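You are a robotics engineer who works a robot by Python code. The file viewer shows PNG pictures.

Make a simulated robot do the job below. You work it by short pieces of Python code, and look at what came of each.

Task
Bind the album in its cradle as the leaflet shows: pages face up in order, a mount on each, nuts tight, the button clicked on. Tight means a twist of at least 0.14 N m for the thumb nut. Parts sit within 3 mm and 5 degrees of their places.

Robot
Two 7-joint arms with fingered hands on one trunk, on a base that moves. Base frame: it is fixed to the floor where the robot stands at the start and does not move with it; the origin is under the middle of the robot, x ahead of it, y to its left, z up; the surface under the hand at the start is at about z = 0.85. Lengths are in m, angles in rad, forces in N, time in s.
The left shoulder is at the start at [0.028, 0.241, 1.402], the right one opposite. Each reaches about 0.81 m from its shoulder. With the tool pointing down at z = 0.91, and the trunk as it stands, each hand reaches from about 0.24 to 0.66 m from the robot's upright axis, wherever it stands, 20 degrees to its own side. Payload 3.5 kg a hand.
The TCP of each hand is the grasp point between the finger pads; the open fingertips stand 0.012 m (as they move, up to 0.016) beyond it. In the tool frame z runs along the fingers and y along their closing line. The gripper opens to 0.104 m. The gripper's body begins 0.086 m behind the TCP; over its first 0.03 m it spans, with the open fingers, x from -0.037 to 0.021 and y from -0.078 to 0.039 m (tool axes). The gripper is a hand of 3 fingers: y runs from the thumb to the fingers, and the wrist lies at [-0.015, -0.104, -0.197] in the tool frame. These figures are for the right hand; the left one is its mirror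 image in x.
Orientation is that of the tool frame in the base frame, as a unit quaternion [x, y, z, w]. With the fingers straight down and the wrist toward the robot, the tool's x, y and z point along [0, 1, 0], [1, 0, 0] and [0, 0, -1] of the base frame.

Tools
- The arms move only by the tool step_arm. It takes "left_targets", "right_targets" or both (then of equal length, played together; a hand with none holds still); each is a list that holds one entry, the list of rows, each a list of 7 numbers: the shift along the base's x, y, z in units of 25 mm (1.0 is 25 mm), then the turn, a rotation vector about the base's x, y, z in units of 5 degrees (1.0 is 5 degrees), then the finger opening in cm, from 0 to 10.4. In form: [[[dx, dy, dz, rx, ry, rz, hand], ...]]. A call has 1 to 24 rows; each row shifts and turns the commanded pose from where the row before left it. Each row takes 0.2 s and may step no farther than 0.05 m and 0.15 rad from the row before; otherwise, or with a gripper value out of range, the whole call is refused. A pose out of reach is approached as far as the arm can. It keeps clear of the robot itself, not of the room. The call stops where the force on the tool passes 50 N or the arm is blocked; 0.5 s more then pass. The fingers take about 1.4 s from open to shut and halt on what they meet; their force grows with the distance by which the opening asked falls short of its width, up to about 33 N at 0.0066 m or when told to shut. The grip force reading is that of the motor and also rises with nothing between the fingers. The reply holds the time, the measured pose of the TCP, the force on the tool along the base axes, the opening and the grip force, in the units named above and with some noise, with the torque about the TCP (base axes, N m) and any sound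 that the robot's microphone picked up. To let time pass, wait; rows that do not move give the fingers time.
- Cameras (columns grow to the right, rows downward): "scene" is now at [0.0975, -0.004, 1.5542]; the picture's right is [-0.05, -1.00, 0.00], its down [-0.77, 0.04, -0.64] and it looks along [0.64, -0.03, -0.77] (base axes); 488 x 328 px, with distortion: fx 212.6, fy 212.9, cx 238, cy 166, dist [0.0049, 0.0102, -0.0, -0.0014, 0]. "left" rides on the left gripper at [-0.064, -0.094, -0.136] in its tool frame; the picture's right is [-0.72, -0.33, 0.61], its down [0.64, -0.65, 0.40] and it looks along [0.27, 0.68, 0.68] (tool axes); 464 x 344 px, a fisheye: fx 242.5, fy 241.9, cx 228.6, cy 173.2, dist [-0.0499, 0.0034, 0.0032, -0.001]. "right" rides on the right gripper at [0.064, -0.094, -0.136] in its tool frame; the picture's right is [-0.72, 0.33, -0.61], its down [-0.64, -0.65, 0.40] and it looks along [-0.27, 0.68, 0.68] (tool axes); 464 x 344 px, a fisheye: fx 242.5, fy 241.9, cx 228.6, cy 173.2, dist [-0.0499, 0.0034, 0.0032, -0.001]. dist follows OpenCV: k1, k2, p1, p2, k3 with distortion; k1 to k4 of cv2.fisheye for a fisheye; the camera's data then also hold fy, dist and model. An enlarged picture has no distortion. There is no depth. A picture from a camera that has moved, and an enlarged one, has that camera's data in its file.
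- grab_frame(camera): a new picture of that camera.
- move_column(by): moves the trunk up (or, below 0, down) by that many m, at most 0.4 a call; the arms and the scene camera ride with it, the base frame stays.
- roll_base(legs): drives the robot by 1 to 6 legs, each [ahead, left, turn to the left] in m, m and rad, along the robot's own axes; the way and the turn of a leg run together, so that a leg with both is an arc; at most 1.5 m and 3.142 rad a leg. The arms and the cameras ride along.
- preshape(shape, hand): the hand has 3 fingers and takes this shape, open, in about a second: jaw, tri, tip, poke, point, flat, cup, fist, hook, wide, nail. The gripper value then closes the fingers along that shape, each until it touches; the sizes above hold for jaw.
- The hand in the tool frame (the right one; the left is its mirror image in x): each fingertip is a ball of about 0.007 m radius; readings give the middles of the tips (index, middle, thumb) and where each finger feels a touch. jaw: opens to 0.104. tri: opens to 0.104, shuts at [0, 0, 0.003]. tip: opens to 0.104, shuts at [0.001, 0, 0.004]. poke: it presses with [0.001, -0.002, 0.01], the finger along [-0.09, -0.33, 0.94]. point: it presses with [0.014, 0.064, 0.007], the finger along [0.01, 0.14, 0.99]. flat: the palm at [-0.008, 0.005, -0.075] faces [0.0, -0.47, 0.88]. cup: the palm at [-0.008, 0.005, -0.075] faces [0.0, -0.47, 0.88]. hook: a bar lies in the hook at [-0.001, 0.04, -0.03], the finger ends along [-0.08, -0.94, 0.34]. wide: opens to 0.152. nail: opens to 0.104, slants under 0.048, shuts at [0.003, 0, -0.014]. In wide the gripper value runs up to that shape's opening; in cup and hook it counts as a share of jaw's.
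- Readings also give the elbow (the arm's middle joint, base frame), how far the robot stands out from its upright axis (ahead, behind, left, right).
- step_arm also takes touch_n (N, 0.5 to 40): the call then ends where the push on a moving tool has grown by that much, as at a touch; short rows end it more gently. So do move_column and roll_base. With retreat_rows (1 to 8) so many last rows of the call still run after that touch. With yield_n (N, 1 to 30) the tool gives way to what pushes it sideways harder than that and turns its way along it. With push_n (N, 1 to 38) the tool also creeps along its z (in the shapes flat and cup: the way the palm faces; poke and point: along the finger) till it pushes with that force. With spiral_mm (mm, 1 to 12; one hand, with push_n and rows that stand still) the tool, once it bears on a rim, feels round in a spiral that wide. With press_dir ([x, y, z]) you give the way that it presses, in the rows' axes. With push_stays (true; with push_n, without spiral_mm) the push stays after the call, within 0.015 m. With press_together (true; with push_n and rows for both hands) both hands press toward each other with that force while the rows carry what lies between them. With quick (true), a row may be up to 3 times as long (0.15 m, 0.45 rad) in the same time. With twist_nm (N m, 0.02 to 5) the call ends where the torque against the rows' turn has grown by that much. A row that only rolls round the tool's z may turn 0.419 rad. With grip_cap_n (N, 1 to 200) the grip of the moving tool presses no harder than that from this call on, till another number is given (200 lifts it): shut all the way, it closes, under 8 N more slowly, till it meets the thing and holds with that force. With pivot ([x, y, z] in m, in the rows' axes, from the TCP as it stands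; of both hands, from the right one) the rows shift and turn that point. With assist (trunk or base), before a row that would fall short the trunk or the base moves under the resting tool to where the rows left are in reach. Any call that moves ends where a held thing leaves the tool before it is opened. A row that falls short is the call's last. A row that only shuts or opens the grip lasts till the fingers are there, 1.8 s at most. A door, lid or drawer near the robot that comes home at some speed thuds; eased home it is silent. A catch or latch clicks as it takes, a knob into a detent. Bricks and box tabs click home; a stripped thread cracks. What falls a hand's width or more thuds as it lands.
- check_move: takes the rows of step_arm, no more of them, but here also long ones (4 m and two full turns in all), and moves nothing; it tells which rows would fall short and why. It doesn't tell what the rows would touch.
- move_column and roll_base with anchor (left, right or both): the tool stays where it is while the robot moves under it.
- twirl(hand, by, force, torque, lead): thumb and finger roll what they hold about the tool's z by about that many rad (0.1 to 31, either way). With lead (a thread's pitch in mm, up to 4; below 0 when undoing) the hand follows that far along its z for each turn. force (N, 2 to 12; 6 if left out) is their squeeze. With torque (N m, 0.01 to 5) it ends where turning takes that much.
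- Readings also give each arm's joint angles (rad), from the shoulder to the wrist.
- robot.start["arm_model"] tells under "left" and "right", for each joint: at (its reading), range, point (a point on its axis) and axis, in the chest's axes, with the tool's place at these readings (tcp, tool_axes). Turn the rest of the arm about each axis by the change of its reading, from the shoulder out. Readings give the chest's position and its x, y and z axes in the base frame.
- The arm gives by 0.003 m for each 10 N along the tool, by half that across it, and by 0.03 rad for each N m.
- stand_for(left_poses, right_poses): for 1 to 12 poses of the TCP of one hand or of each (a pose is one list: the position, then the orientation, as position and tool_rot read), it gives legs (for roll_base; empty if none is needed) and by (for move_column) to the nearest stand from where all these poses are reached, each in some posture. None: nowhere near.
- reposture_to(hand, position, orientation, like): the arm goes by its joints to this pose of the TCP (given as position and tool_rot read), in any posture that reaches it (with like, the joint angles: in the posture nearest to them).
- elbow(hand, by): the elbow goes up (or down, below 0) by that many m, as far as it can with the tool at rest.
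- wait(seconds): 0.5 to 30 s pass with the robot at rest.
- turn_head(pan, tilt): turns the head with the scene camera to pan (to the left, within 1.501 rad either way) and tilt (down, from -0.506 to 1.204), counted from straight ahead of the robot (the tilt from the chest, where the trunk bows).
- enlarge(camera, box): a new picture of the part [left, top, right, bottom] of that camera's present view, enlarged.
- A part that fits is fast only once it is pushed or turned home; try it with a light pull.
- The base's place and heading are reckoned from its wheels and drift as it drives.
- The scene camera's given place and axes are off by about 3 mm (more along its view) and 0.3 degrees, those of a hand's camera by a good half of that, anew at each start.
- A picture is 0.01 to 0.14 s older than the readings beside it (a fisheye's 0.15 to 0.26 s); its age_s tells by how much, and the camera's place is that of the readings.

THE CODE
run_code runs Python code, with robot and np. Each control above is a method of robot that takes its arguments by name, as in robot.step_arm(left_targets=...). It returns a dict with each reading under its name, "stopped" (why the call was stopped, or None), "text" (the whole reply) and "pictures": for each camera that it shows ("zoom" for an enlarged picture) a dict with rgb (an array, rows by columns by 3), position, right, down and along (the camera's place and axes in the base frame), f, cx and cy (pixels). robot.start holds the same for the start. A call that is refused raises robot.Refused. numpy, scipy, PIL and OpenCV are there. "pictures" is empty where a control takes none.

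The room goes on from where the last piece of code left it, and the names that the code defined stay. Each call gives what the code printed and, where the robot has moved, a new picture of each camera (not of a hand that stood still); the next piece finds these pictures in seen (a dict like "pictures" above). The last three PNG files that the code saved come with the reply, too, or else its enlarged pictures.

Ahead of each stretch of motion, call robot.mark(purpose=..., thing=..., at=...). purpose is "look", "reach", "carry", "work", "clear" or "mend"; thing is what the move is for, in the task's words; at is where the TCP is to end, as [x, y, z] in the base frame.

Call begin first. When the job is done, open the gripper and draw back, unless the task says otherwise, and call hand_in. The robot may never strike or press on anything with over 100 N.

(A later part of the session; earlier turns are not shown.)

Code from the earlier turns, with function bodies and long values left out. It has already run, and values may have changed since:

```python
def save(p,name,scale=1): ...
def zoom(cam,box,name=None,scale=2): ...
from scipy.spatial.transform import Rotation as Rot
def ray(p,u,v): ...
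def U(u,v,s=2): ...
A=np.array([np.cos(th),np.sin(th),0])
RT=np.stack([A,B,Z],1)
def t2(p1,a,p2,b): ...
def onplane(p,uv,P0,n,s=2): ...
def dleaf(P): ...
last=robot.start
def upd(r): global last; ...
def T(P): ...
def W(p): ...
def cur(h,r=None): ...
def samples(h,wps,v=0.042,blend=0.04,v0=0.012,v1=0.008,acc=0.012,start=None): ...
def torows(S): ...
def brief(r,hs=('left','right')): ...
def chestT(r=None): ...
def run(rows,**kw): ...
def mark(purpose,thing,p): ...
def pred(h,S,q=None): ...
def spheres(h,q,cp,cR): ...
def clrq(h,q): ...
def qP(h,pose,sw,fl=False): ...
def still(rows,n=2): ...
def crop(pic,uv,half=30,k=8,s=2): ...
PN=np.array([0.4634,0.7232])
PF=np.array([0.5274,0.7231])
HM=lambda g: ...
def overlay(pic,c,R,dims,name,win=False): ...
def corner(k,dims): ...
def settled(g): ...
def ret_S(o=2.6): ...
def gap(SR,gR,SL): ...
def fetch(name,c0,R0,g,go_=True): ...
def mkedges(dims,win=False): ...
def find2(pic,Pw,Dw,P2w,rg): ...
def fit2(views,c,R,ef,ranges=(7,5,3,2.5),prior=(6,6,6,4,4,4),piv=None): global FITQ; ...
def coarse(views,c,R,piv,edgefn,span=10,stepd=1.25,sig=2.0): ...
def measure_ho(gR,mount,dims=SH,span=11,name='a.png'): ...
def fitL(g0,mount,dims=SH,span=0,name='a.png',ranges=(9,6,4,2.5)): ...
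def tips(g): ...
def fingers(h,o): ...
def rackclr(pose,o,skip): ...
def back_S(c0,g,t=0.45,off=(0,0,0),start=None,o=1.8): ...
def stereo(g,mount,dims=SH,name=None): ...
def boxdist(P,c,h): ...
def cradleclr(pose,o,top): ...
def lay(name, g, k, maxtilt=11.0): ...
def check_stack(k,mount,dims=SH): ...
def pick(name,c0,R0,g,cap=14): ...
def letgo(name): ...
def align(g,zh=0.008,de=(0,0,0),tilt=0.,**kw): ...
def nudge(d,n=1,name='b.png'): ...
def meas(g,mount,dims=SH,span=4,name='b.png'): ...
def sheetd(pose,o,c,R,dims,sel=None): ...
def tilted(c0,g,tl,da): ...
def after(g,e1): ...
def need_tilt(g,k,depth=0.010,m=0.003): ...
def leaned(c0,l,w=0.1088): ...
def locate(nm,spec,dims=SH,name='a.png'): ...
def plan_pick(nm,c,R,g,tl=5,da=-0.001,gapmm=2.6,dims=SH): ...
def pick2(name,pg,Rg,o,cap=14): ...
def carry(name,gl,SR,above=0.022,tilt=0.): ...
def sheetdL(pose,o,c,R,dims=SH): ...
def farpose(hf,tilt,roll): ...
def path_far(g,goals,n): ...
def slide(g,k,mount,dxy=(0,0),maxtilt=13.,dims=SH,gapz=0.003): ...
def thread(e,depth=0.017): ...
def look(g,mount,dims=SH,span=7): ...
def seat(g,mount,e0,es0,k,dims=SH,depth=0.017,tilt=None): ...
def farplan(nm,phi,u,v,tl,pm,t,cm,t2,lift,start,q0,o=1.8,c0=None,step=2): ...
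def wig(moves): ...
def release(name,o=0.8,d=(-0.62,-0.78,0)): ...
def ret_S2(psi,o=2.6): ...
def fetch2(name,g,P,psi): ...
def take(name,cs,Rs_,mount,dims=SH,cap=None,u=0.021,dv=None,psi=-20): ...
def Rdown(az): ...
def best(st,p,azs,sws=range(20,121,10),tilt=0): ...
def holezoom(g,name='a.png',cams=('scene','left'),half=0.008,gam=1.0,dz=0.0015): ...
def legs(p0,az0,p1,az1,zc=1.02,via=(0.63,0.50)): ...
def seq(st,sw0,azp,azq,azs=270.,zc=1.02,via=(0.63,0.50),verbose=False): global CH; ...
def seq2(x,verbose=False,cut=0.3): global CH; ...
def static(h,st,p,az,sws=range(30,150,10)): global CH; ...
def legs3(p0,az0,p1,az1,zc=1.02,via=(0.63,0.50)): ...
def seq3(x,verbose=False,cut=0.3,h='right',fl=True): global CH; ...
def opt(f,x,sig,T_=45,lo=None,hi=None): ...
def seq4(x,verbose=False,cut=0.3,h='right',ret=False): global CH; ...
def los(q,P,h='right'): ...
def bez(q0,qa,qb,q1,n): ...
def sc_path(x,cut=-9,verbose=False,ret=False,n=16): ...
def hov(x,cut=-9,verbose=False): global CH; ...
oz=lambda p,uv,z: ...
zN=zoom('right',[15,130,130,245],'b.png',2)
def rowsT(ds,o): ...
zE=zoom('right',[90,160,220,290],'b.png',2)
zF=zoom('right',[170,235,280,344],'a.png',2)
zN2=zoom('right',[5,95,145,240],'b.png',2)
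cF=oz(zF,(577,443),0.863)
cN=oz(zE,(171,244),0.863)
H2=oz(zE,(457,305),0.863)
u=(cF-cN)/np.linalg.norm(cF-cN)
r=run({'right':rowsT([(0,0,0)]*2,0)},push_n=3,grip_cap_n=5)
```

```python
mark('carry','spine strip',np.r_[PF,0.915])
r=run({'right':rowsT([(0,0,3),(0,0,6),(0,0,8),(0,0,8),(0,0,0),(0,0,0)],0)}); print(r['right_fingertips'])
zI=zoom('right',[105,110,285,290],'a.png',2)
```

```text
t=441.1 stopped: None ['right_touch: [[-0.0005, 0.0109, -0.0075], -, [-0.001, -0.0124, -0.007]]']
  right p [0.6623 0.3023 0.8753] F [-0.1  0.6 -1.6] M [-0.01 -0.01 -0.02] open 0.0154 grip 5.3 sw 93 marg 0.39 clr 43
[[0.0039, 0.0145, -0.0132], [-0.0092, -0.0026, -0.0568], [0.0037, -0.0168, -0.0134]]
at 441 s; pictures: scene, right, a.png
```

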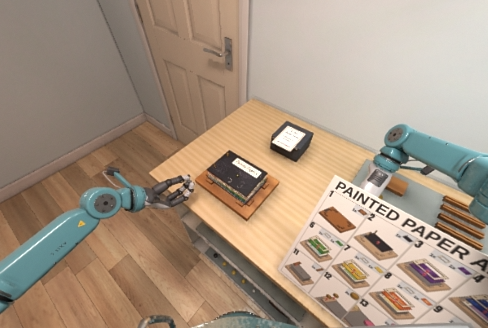

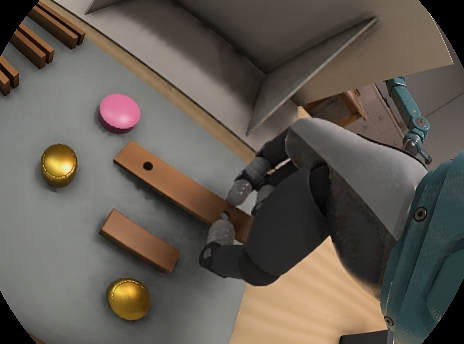

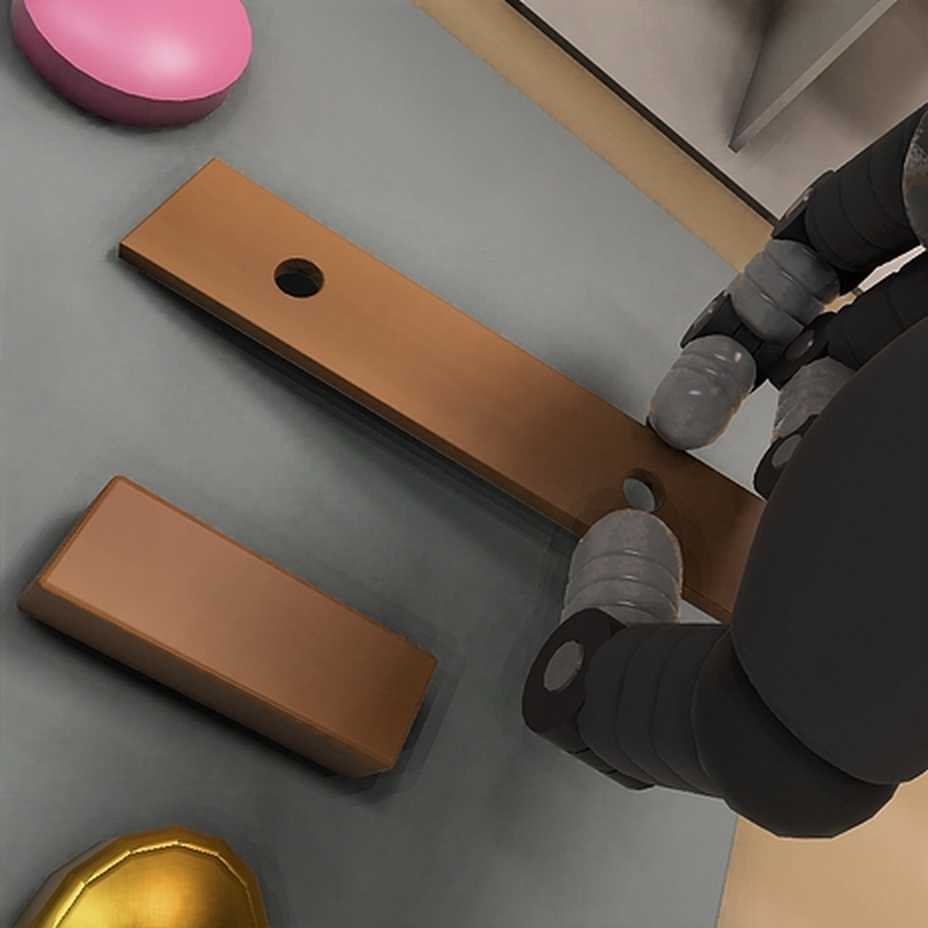

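```python
mark('mend','spine strip',(0.631,0.322,0.853))
r=run({'right':rowsT([(-5,3,-2),(-10,7,-5),(-10,7,-6),(-6,3,-5),(0,0,-3),(0,0,-1.5),(0,0,0)],0)}); print(r['right_fingertips'])
r=run({'right':rowsT([(0,0,0)]*1,3.2)})
zJ=zoom('right',[105,110,285,290],'a.png',2)
```

```text
t=442.6 stopped: None ['right_touch: [[0.0004, 0.0103, -0.0079], -, [0.0001, -0.0121, -0.0087]]']
  right p [0.6304 0.3222 0.8537] F [-1.4 -0.   1.3] M [ 0.01 -0.02  0.01] open 0.0155 grip 4.9 sw 92 marg 0.48 clr 31
[[0.0039, 0.0145, -0.0132], [-0.0092, -0.0026, -0.0568], [0.0037, -0.0168, -0.0134]]
t=443.8 stopped: None []
  right p [0.6305 0.3205 0.8541] F [ 0.  -0.3  0.6] M [-0.02 -0.04  0.  ] open 0.0306 grip 0.1 sw 92 marg 0.48 clr 31
at 444 s; pictures: scene, right, a.png
```

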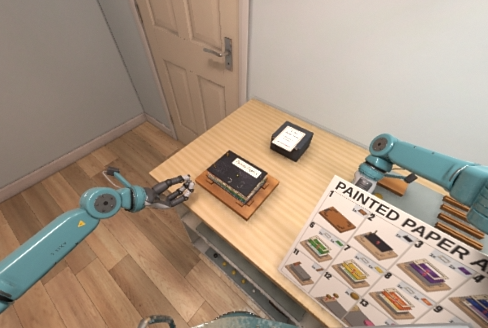

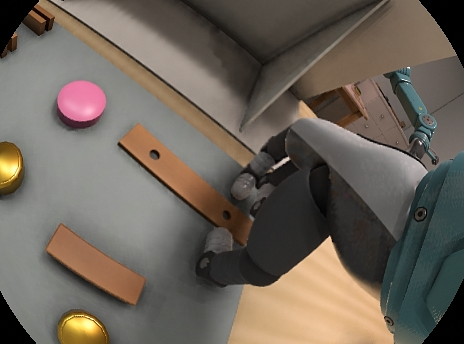

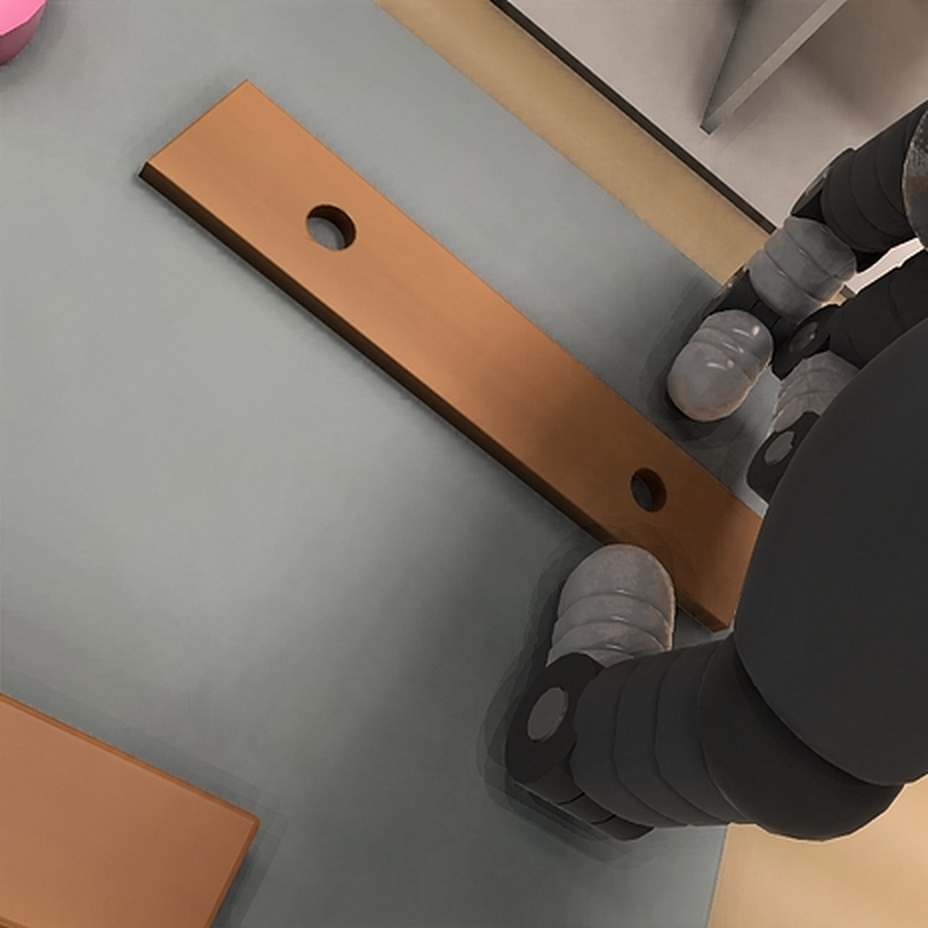

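```python
p,R=cur('right')
def camtool(z):  # tool pose consistent with the picture's own camera data
    Rc=RT.T@np.stack([z['right'],z['down'],z['along']],1); Rt=Rc@RCAM.T; return T(z['position'])-Rt@PCAM,Rt
RCAM=R.T@RT.T@np.stack([zJ['right'],zJ['down'],zJ['along']],1); PCAM=np.array([0.064,-0.094,-0.136]); print(np.round(RCAM.T,3),R.T@(T(zJ['position'])-p))
for z in (0.861,0.863):
    a,b=oz(zJ,(648,489),z),oz(zJ,(331,227),z); print(z,np.linalg.norm(a-b),R.T@(a-p),R.T@(b-p),np.degrees(np.arctan2(*(a-b)[1::-1]))+90)
a,b=oz(zJ,(648,489),0.8625),oz(zJ,(331,227),0.8625); c=(a+b)/2
d=(c-R@np.array([0.002,-0.001,0])-p)*1000; print(d, np.degrees(np.arctan2(R[1,1],R[0,1])))
```

```text
[[-0.719  0.325 -0.614]
 [-0.64  -0.653  0.405]
 [-0.27   0.685  0.677]] [ 0.0635 -0.094  -0.135 ]
0.861 0.0653581651695743 [-0.0005  0.0025 -0.0069] [ 0.0649  0.0026 -0.007 ] 174.2329140010391
0.863 0.06433374251801359 [ 0.0005  0.0009 -0.0089] [ 0.0649  0.001  -0.009 ] 174.23291400103898
[ -5.3541 -30.1974   8.4075] 174.31912004277137
at 444 s; pictures: none, as the robot has not moved
```

```python
mark('mend','spine strip',(0.6265,0.290,0.852))
r=run({'right':rowsT([(-1,-7,1.5),(-1.6,-13,0),(-1.1,-8,0),(-0.3,-2.4,-1.5),(0,0,0),(0,0,0)],3.2)})
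zK=zoom('right',[125,140,285,300],'a.png',2)
```

```text
t=445.1 stopped: None []
  right p [0.6275 0.2911 0.8543] F [-0.9 -0.5  0.5] M [0.01 0.01 0.02] open 0.0315 grip 0.0 sw 94 marg 0.50 clr 34
at 445 s; pictures: scene, right, a.png
```

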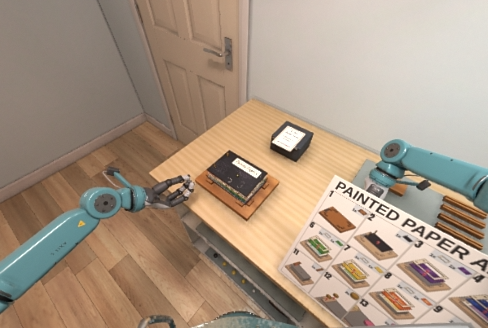

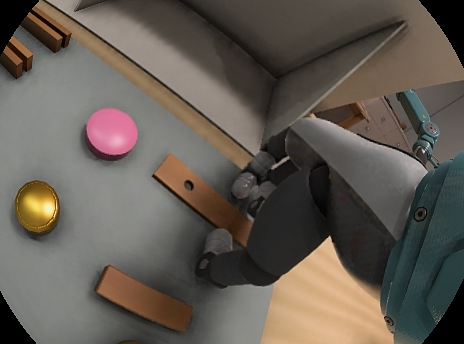

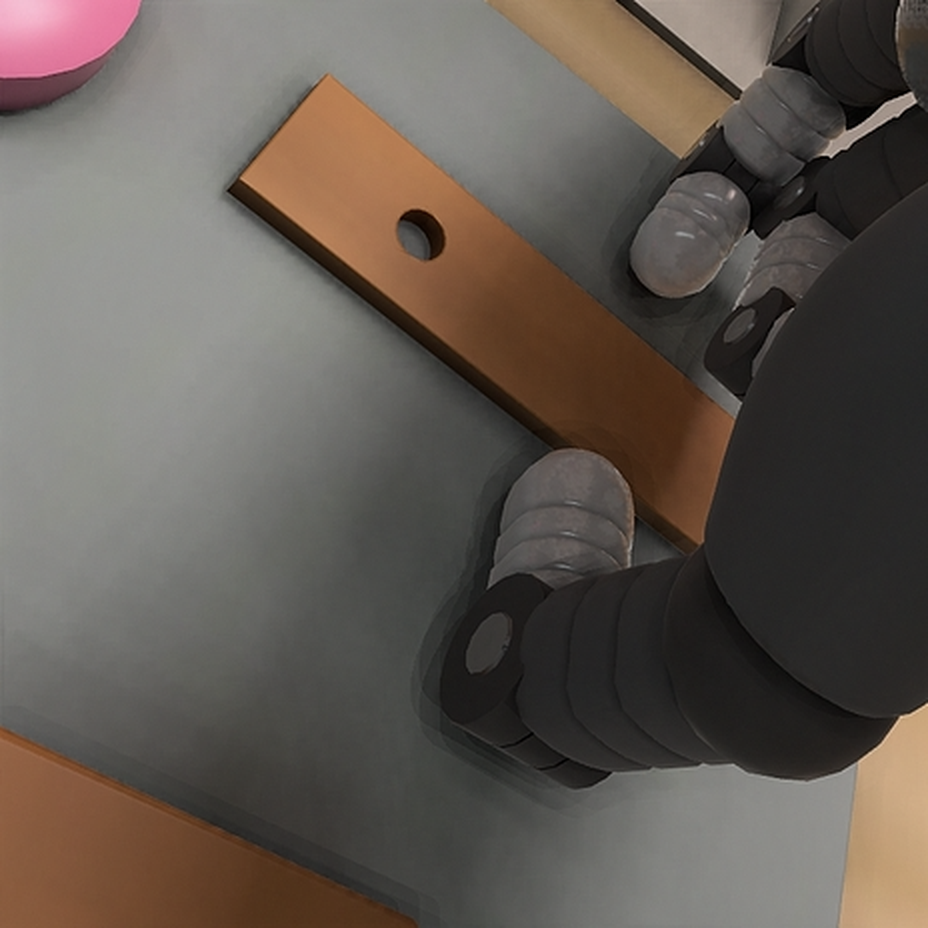

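```python
def tray(z,uv):  # ray in the tool frame
    o,d=ray(z,*U(*uv)); Rc=np.stack([z['right'],z['down'],z['along']],1); return PCAM,RCAM@(Rc.T@d)
def tplane(z,uv,zt):
    o,d=tray(z,uv); return o+d*(zt-o[2])/d[2]
print(tplane(zK,(421,234),-0.0096),tplane(zJ,(648,489),-0.0096),tplane(zJ,(331,227),-0.0096))
r=run({'right':rowsT([(0,0,-1)]+[(0,0,0)]*3,3.2)},push_n=3)
r=run({'right':rowsT([(0,0,0)]*2,0)},push_n=3,grip_cap_n=6); print(r['right_fingertips'])
zP=zoom('right',[125,140,285,300],'b.png',2)
mark('carry','spine strip',np.r_[(PN+PF)/2,0.915])
r=run({'right':rowsT([(0,0,3),(0,0,6),(0,0,8),(0,0,8),(0,0,0),(0,0,0)],0)}); print(r['right_fingertips'])
zQ=zoom('right',[125,140,285,300],'a.png',2)
```

```text
[ 0.035   0.0006 -0.0096] [ 0.0008  0.0012 -0.0096] [ 0.0654  0.0014 -0.0096]
t=446.1 stopped: None ['right_touch: [[0.0058, 0.0192, -0.0069], -, -]']
  right p [0.6264 0.2919 0.8523] F [-0.3 -0.3  3.6] M [0.01 0.04 0.01] open 0.0326 grip 0.1 sw 94 marg 0.50 clr 33
t=447.5 stopped: None ['right_touch: [[0.0017, 0.0102, -0.0084], -, [0.0003, -0.0116, -0.0092]]']
  right p [0.627  0.2917 0.8519] F [ 0.  -0.1  3.8] M [0.01 0.06 0.01] open 0.0183 grip 5.8 sw 94 marg 0.50 clr 33
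[[0.0024, 0.015, -0.014], [-0.0085, -0.0029, -0.0501], [0.0024, -0.0179, -0.0159]]
t=448.8 stopped: None ['right_touch: [[-0.0008, 0.0099, -0.0074], -, [-0.0009, -0.0118, -0.0087]]']
  right p [0.6274 0.291  0.8763] F [0.7 0.1 0.4] M [ 0.   -0.03 -0.01] open 0.0161 grip 6.0 sw 93 marg 0.48 clr 45
[[0.0032, 0.0151, -0.0138], [-0.0091, -0.0017, -0.0587], [0.0021, -0.0171, -0.0139]]
at 449 s; pictures: scene, right, b.png, a.png
```

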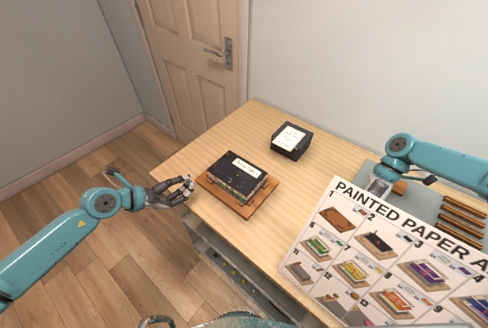

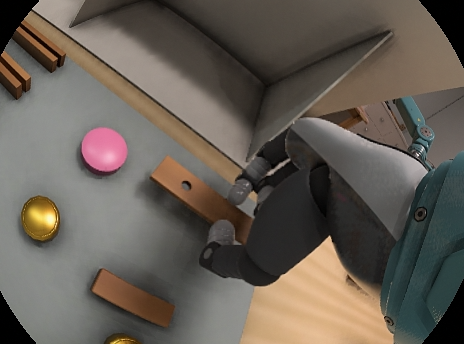

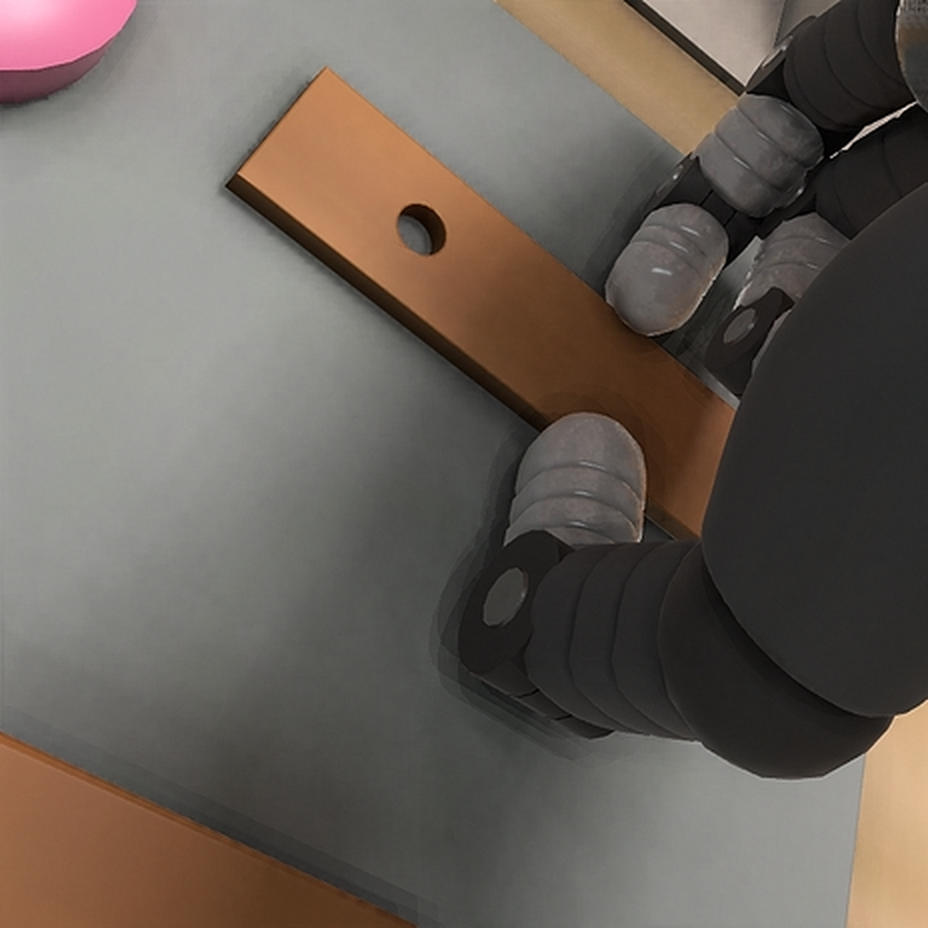

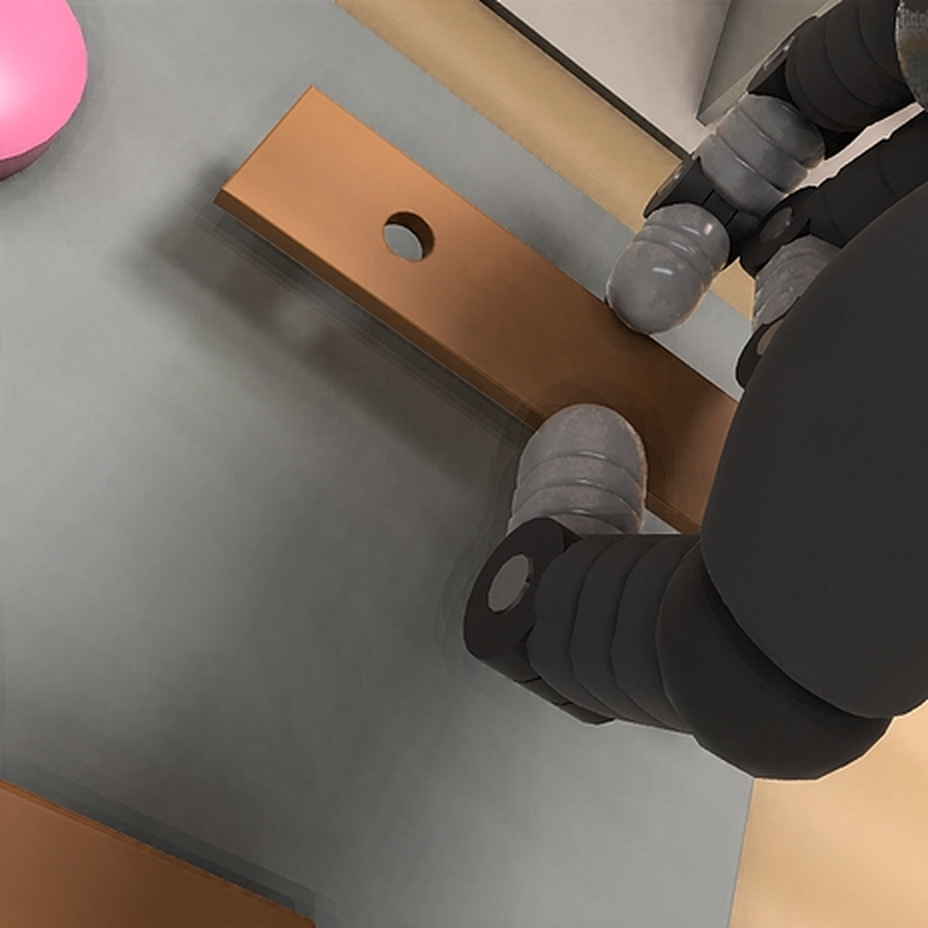

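```python
from scipy.optimize import least_squares
def tproj(z,P):
    c=(np.atleast_2d(P)-PCAM)@RCAM; return (np.stack([c[:,0]/c[:,2]*z['f']+z['cx'],c[:,1]/c[:,2]*z.get('fy',z['f'])+z['cy']],1)+0.5)*2-0.5
SL,SW=0.0555,0.011
def fitstrip(z,A_,B_,H_,eA,eB,prior=True):
    def res(x):
        Rs=Rot.from_rotvec(x[3:]).as_matrix(); f=lambda P:tproj(z,x[:3]+np.array(P)@Rs.T)
        q=f([[SL,SW,0],[SL,-SW,0],[0.032,0,0],[-SL,SW,0],[-SL,-SW,0]]); r=list((q[:3]-np.array([A_,B_,H_])).ravel())
        for (a,b),es in (((q[0],q[3]),eA),((q[1],q[4]),eB)):
            n=np.array([a[1]-b[1],b[0]-a[0]]); n/=np.linalg.norm(n); r+=[(np.array(e)-a)@n for e in es]
        if prior: r+=[(x[2]+0.0105)/0.001]
        return r
    s=least_squares(res,[0.003,0,-0.01,0,0,0],x_scale=[1e-3]*3+[1e-2]*3); print('c',np.round(s.x[:3]*1000,1),'rot',np.round(np.degrees(s.x[3:]),1),'res',np.round(s.fun,1)); return s.x
xP=fitstrip(zP,(327,66),(238,175),(421.5,229),[(600,293),(735,406)],[(540,412),(700,537)])
xQ=fitstrip(zQ,(314,85),(222,191),(409,237),[(600,298),(738,402)],[(540,414),(698,527)])
im=np.hstack([crop(zQ,(540,414),20,8),crop(zQ,(600,298),20,8),crop(zQ,(698,527),20,8)]); save(im,'a.png')
```

```text
c [ 3.   2.  -9.1] rot [-3.  -0.3 -0.3] res [ 0.2 -0.2 -1.  -0.3  0.9  0.6 -0.3 -0.   0.3  0.2  1.4]
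c [ 3.1  2.  -8.7] rot [-2.6 -7.   0.9] res [-1.3  0.5  0.3 -1.4  1.4  0.5 -0.2  1.3 -1.1 -0.4  1.8]
at 449 s; pictures: a.png
```

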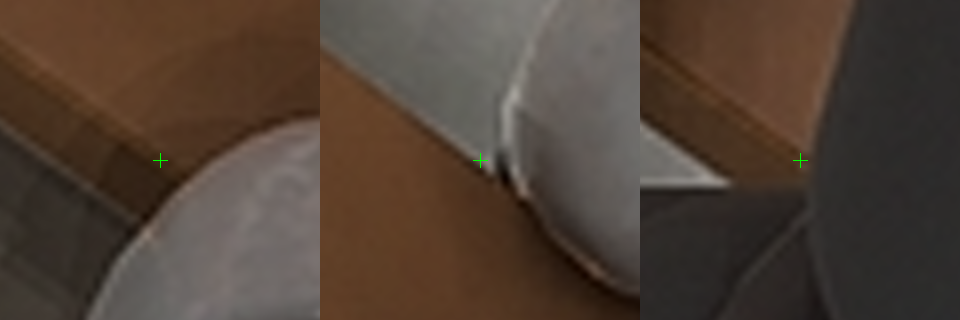

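```python
PN3=np.array([0.4637,0.7232]); PF3=np.array([0.5280,0.7236]); PM=(PN3+PF3)/2
Rp=Rdown(90.3); tgt=np.r_[PM,0.955]-Rp@np.array([0.003,0.001,0]); print(tgt)
p,R=cur('right')
def carry(p0,az0,p1,az1,o0=None,o1=None,zc=1.0,via=(0.625,0.50),up=0.07,dn=0.035):
    return [(np.r_[p0[:2],p0[2]+up],Rdown(az0),o0),(np.r_[via,zc],Rdown((az0+az1)/2),o1),(p1+[0,0,dn],Rdown(az1),o1),(p1,Rdown(az1),o1)]
S=samples('right',carry(p,174.3,tgt,90.3),v=0.03,acc=0.008,v0=0.008,v1=0.005,blend=[0.04,0.08,0.02])
Q=pred('right',S); print([round(1000*clrq('right',q)) for q in Q])
S_,rad,E=spheres('right',Q[-1],*chestT()); print(np.round(1000*(dleaf(S_)-rad)),E, spheres('right',np.array(last['right_joint angles']),*chestT())[2])
for sw in (98,103):
    q=qP('right',(p,R),sw); print(sw,spheres('right',q,*chestT())[2]); Q=pred('right',S,q)
```

```text
[0.4989 0.7224 0.955 ]
right rows 24 sw [93, 90, 85, 81, 80, 81, 83, 85] 84 marg 0.41 clr 38 end [ 1.31  0.11 -1.56  0.93  1.31 -0.72  0.03] err 0.0000
[49, 55, 63, 70, 72, 71, 71, 72, 72, 73, 73, 73, 73, 73, 72, 72, 71, 68, 62, 58, 56, 49, 41, 38]
[241. 204. 168. 133.  99.  70.  47.  47.  39.  38.  55.  83. 117. 153. 192. 189. 194. 221. 221. 258. 295. 317.] [0.4936 0.3465 1.2167] [0.5574 0.1154 1.1945]
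98 [0.5618 0.1175 1.2046]
right rows 24 sw [98, 94, 90, 87, 86, 88, 93, 95] 95 marg 0.46 clr 52 end [ 1.39  0.11 -1.73  0.93  1.45 -0.63  0.06] err 0.0000
103 [0.5655 0.121  1.2137]
right rows 24 sw [103, 99, 95, 92, 92, 95, 102, 107] 106 marg 0.49 clr 65 end [ 1.47  0.08 -1.92  0.93  1.62 -0.54  0.06] err 0.0000
at 449 s; pictures: none, as the robot has not moved
```

```python
mark('carry','spine strip',tgt)
r=upd(robot.elbow(hand='right',by=0.017)); brief(r,['right'])
p,R=cur('right')
S=samples('right',carry(p,174.3,tgt,90.3),v=0.03,acc=0.008,v0=0.008,v1=0.005,blend=[0.04,0.08,0.02])
Q=pred('right',S)
if min(clrq('right',q) for q in Q)>0.04:
    r=run({'right':still(torows(S))}); print(r['right_joint angles'])
    zQ=zoom('right',[125,140,285,300],'a.png',2); zL3=zoom('left',[270,190,360,280],'c.png',2); zS3=zoom('scene',[192,125,282,185],'b.png',2)
```

```text
t=449.5 stopped: None ['right_touch: [[-0.0014, 0.0095, -0.0079], -, [-0.0008, -0.0119, -0.0082]]']
  right p [0.6271 0.291  0.876 ] F [0.1 0.1 0.3] M [0.   0.02 0.01] open 0.0161 grip 5.8 sw 101 marg 0.55 clr 59
right rows 24 sw [100, 97, 93, 90, 89, 92, 98, 102] 101 marg 0.48 clr 60 end [ 1.43  0.09 -1.83  0.92  1.54 -0.58  0.06] err 0.0001
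t=455.5 stopped: None ['right_touch: [[-0.0011, 0.0092, -0.0081], -, [-0.002, -0.0123, -0.0068]]']
  right p [0.4991 0.7231 0.9555] F [-0.1 -0.   0.6] M [-0.01  0.02  0.  ] open 0.0162 grip 5.9 sw 100 marg 0.49 clr 61
[1.422, 0.089, -1.826, 0.911, 1.545, -0.59, 0.047]
at 456 s; pictures: scene, right, a.png, c.png, b.png
```

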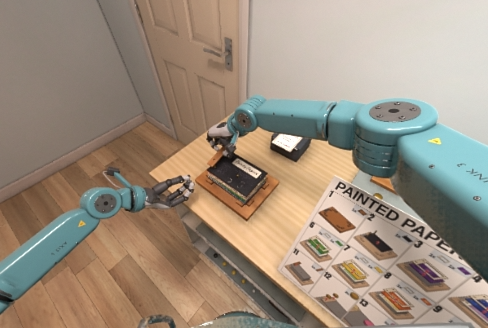

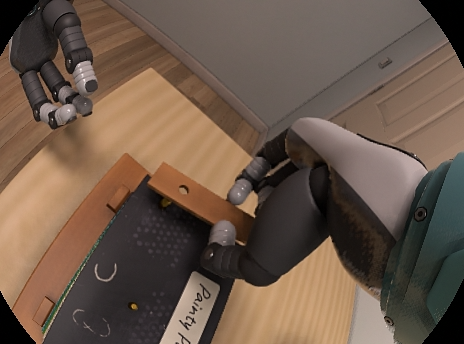

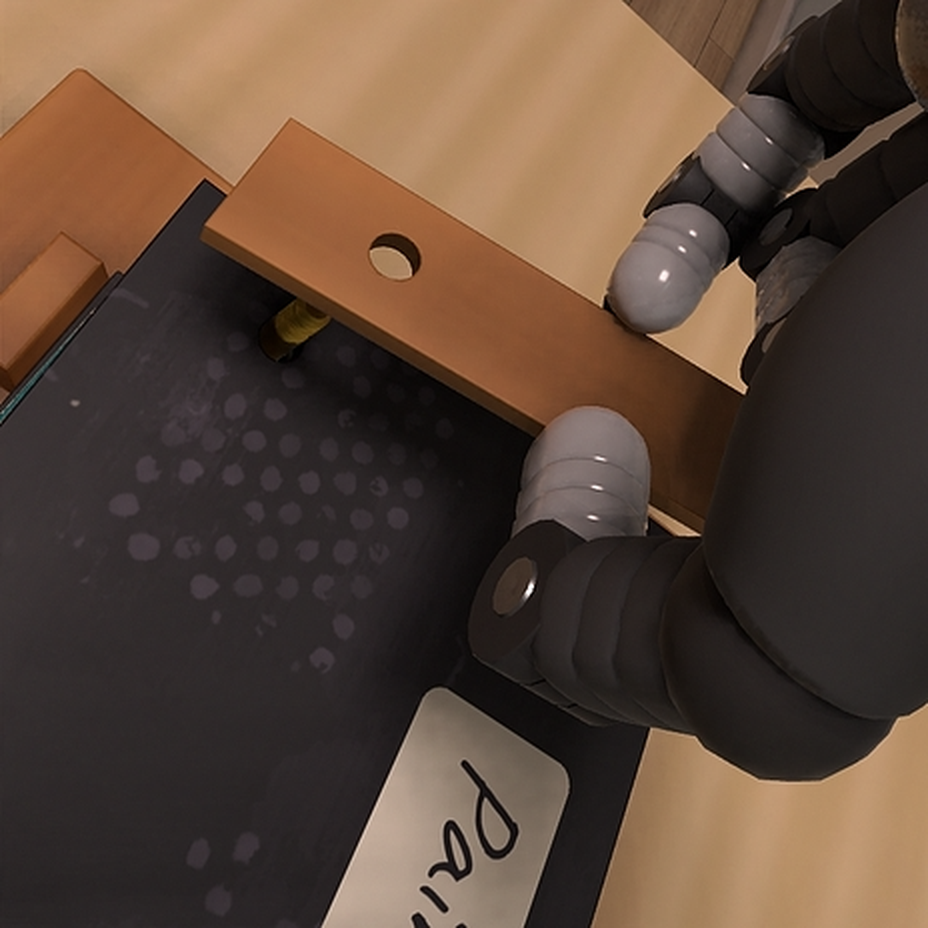

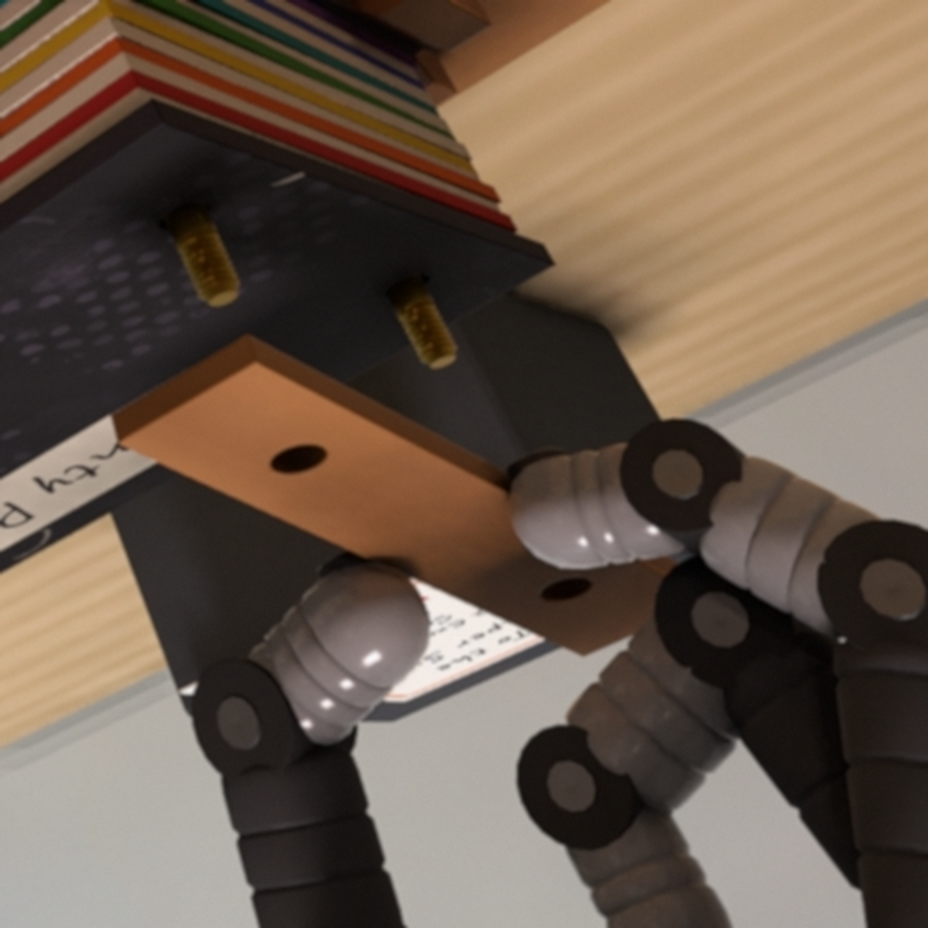

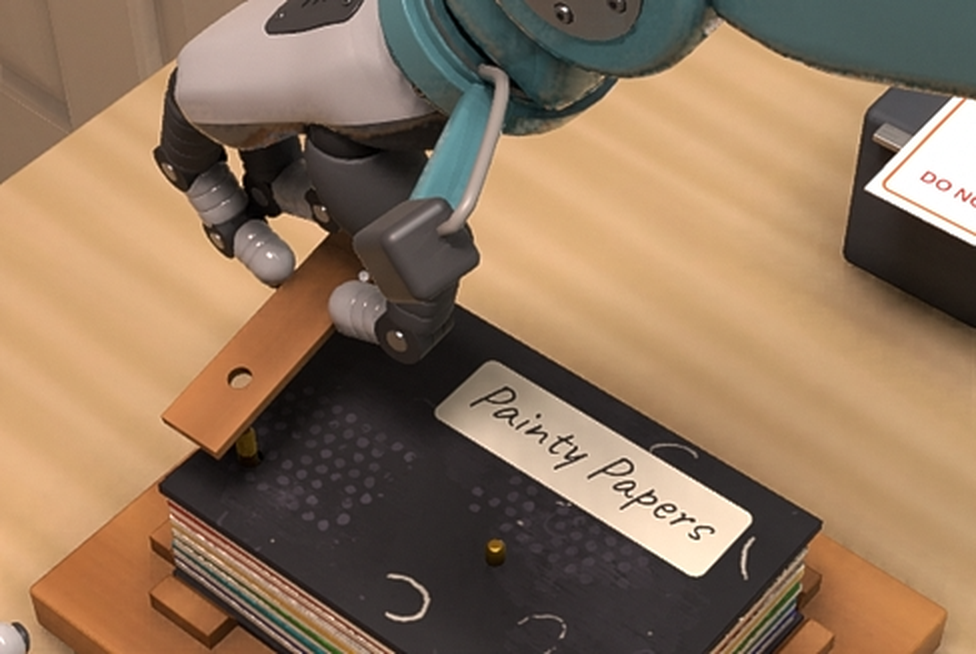

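```python
xQ=fitstrip(zQ,(290,118),(205,225),(394.5,257),[(602,302),(740,393)],[(540,416),(698,516)])
p,R=cur('right'); Rs=Rot.from_rotvec(xQ[3:]).as_matrix()
for hx in (0.032,-0.032): print('hole by right cam',p+R@(xQ[:3]+Rs@np.array([hx,0,0])))
print('near hole',t2(zS3,(240,377),zL3,(299,458)),t2(zQ,(394.5,257),zL3,(299,458)))
print('cornerA',t2(zS3,(163,418),zL3,(259,362)),t2(zQ,(290,118),zL3,(259,362)),'cornerB',t2(zS3,(217,453),zL3,(121,444)),t2(zQ,(205,225),zL3,(121,444)))
print('post base',t2(zS3,(250,458),zL3,(186,217)),t2(zQ,(281,341),zL3,(186,217)))
print('cover corner',t2(zS3,(159,485),zL3,(163,129)),t2(zQ,(206,180),zL3,(163,129)))
print('tip',t2(zQ,(316,309),zL3,(223,297)))
```

```text
c [ 3.2  1.4 -8.7] rot [ -1.  -13.6  -0.5] res [ 0.1 -0.1 -0.4 -1.4  2.  -0.9 -3.7  2.9 -4.1  2.1  1.8]
hole by right cam [0.4648 0.7241 0.9567]
hole by right cam [0.527  0.7249 0.9718]
near hole (array([0.4635, 0.7223, 0.956 ]), 1.0) (array([0.4641, 0.7219, 0.9556]), 0.7)
cornerA (array([0.441 , 0.7325, 0.9507]), 0.4) (array([0.4412, 0.7327, 0.9508]), 0.7) cornerB (array([0.4414, 0.7106, 0.9512]), 0.5) (array([0.4417, 0.7106, 0.9509]), 0.5)
post base (array([0.4628, 0.7217, 0.9199]), 0.7) (array([0.4639, 0.7211, 0.9191]), 0.5)
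cover corner (array([0.4373, 0.7354, 0.9201]), 0.6) (array([0.4384, 0.7353, 0.9197]), 0.9)
tip (array([0.4633, 0.7217, 0.9323]), 0.7)
at 456 s; pictures: none, as the robot has not moved
```

```python
def ona(z,uv,a): return T(onplane(z,uv,W([a,0,0]),A))
print('near tip',ona(zL3,(223,297),0.4630),'far tip',ona(zL3,(444,361),0.5270))
print('near base',ona(zL3,(186,217),0.4630),'far base',ona(zL3,(408,288),0.5270))
print('near hole',ona(zL3,(299,458),0.4636),'far hole',ona(zL3,(565,589),0.4636+0.0623))
im=np.hstack([crop(zL3,u,25,6) for u in [(223,297),(444,361),(299,458),(565,589)]]); save(im,'a.png')
```

```text
near tip [0.463  0.7212 0.9319] far tip [0.527  0.7221 0.9321]
near base [0.463  0.7211 0.9192] far base [0.527  0.7223 0.9193]
near hole [0.4636 0.7215 0.9552] far hole [0.5259 0.7229 0.969 ]
at 456 s; pictures: a.png
```

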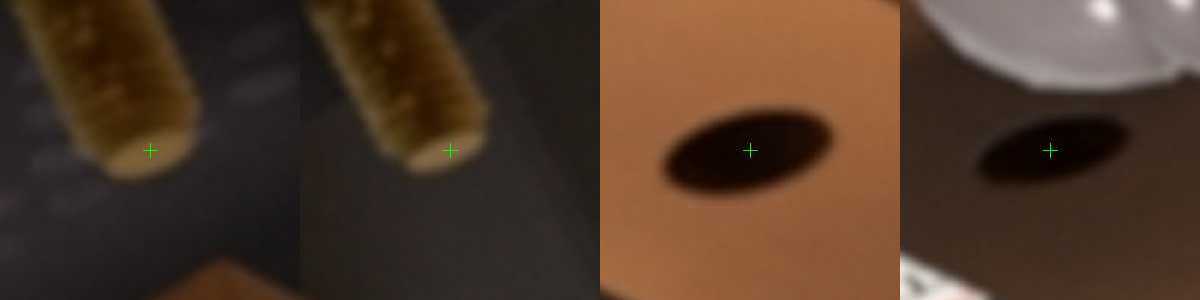

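```python
mark('carry','spine strip',np.r_[PM,0.914])
r=run({'right':rowsT([(0,-0.3,-5,-0.15),(0,-0.3,-8,-0.15),(0,0,-7),(0,0,-4),(0,0,-3),(0,0,0),(0,0,0)],0)})
def views(rb=[135,150,255,270]):
    global zQ,zL3,zS3
    zQ=zoom('right',rb,'a.png',2); zL3=zoom('left',[272,188,352,268],'c.png',2); zS3=zoom('scene',[195,135,267,183],'b.png',2)
views()
```

```text
t=457.0 stopped: None ['right_touch: [[-0.0009, 0.0094, -0.0078], -, [-0.0018, -0.0122, -0.0077]]']
  right p [0.4979 0.7229 0.929 ] F [-1.1  0.9  0.8] M [0.03 0.04 0.01] open 0.0163 grip 6.1 sw 98 marg 0.46 clr 44
at 457 s; pictures: scene, right, a.png, c.png, b.png
```

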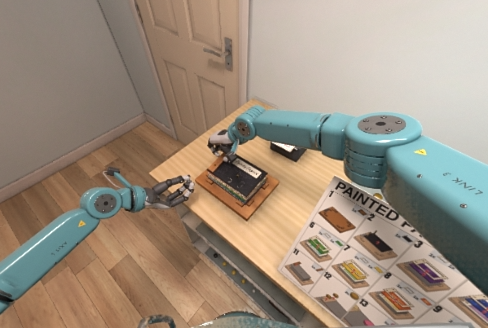

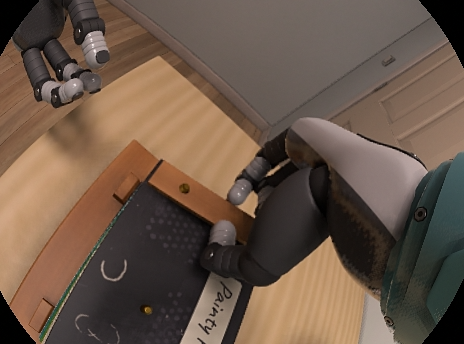

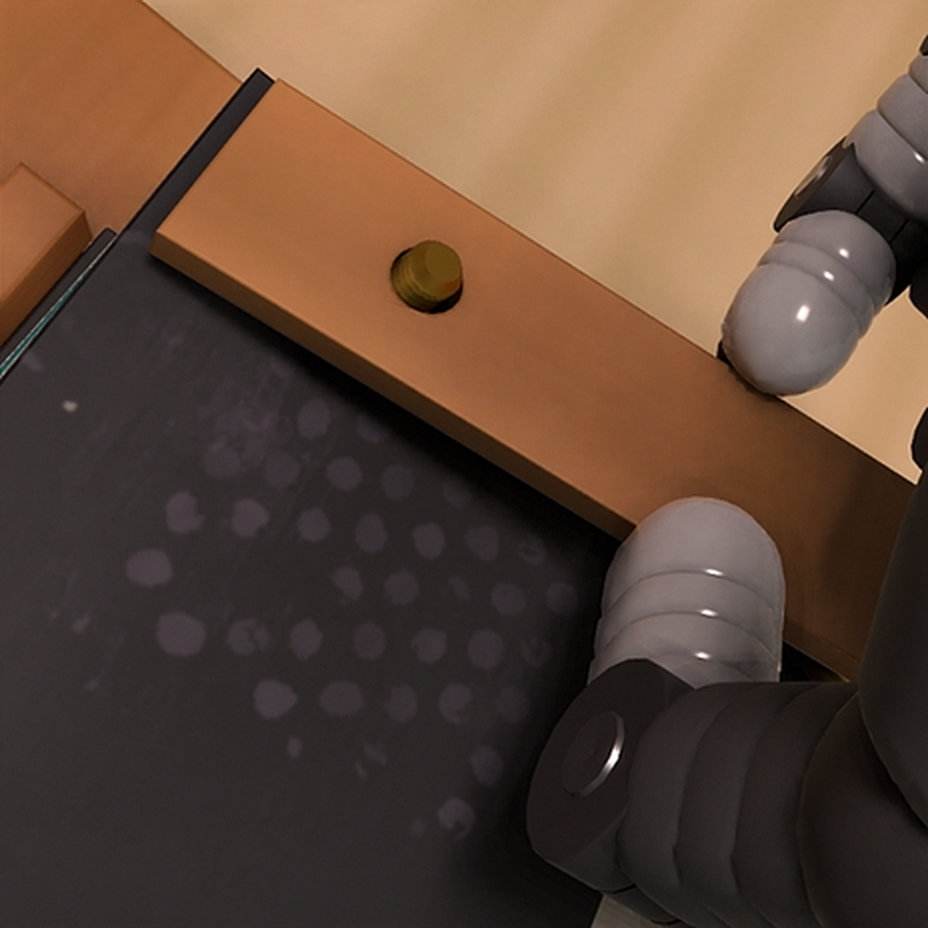

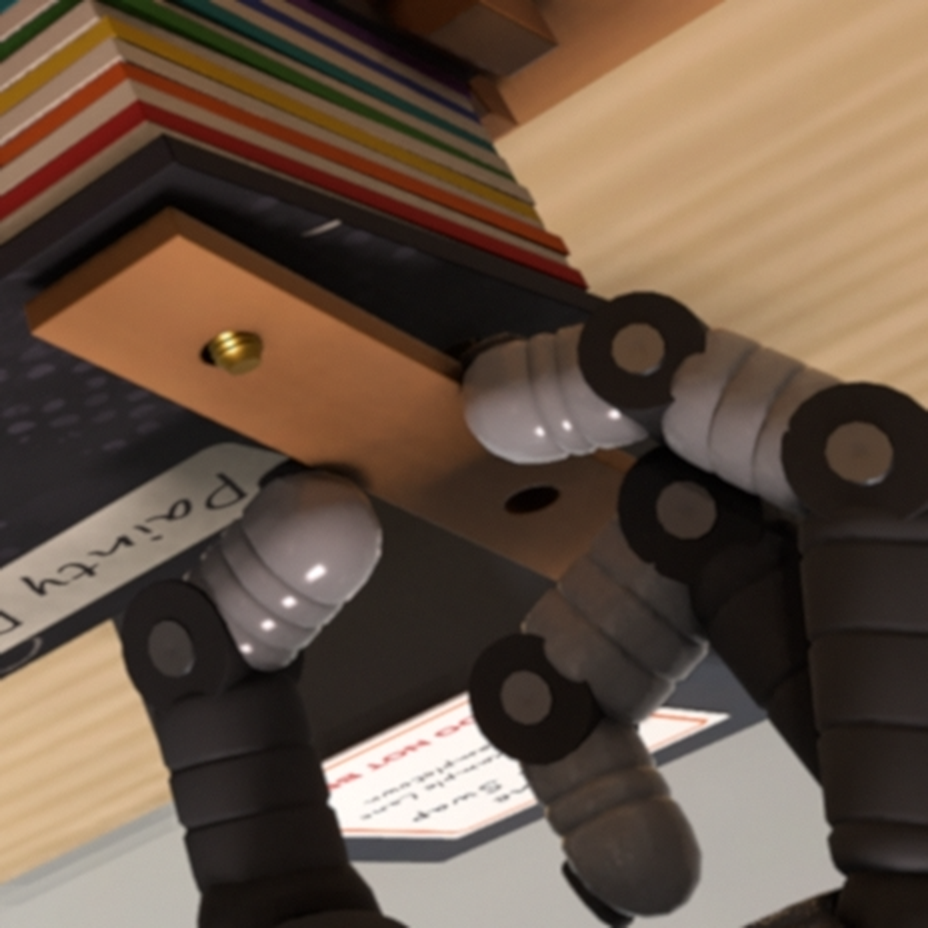

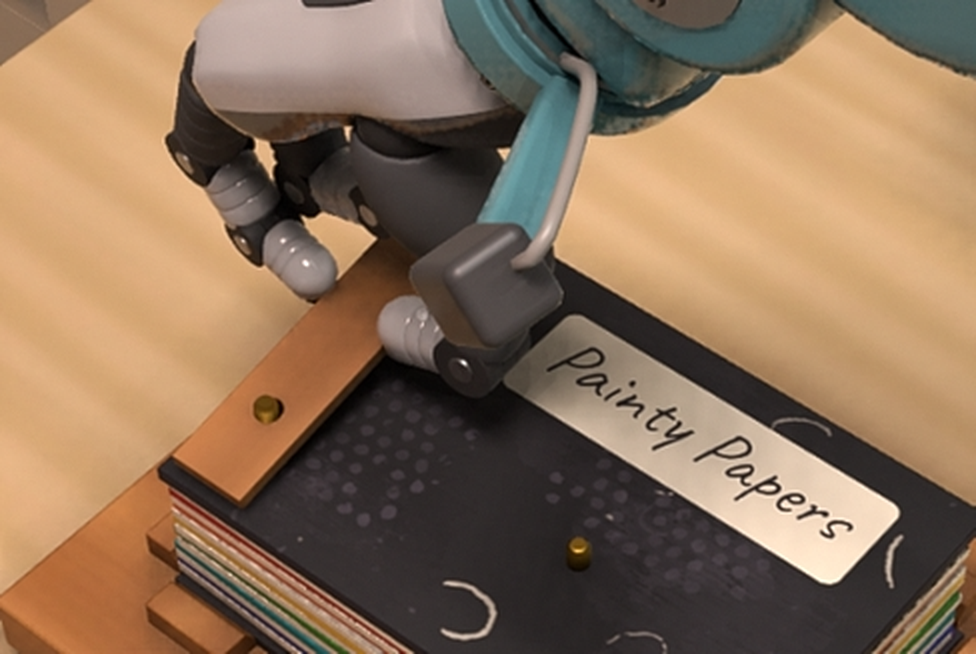

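```python
tip=ona(zL3,(243,362),0.4630); nh=ona(zL3,(230,348),0.4630); fh=ona(zL3,(532,499),0.4630+0.0622)
print('tip',tip,'near hole',nh,'far hole',fh,'far err b',(fh[1]-tip[1]-0.0009)*1000)
im=np.hstack([crop(zL3,u,40,5) for u in [(243,362),(230,348),(532,499)]]); save(im,'a.png')
```

```text
tip [0.463  0.7212 0.9317] near hole [0.463  0.7204 0.9294] far hole [0.5252 0.7225 0.9413] far err b 0.36230088772261165
at 457 s; pictures: a.png
```

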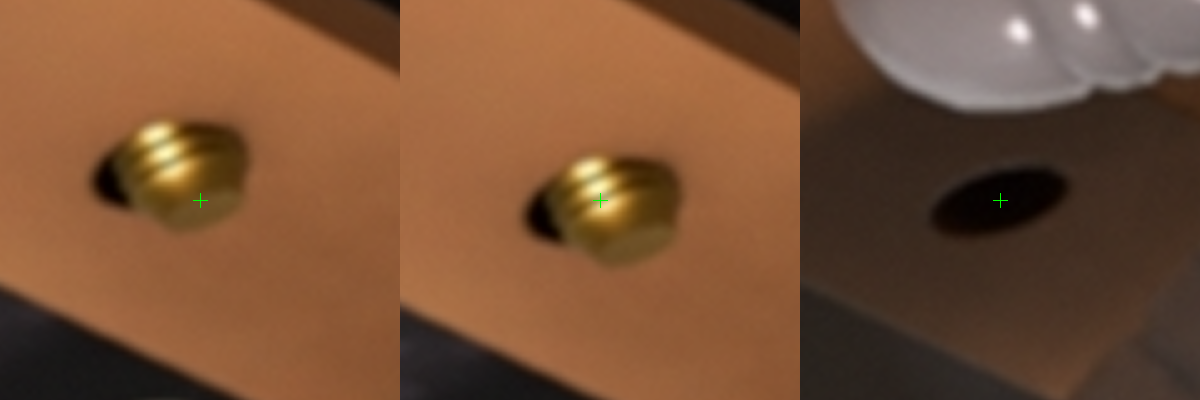

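```python
r=run({'right':rowsT([(0.2,0.2,-2,-0.6),(0.2,0,-3,-0.4),(0.2,0,-3),(0,0,-3),(0,0,-2),(0,0,-2),(0,0,-1.5),(0,0,-1),(0,0,0)],0)},touch_n=3)
views()
```

```text
t=459.0 stopped: stopped in row 8 (right hand): the force on the tool changed by as much as was asked; the commanded pose now lies on the row's line, as far along as the tool got ['right_touch: [[-0.0004, 0.0099, -0.0078], -, [-0.001, -0.0119, -0.0081]]']
  right p [0.4998 0.7236 0.9162] F [0.5 0.3 0. ] M [0.   0.   0.01] open 0.016 grip 6.1 sw 98 marg 0.44 clr 37
at 459 s; pictures: scene, right, a.png, c.png, b.png
```

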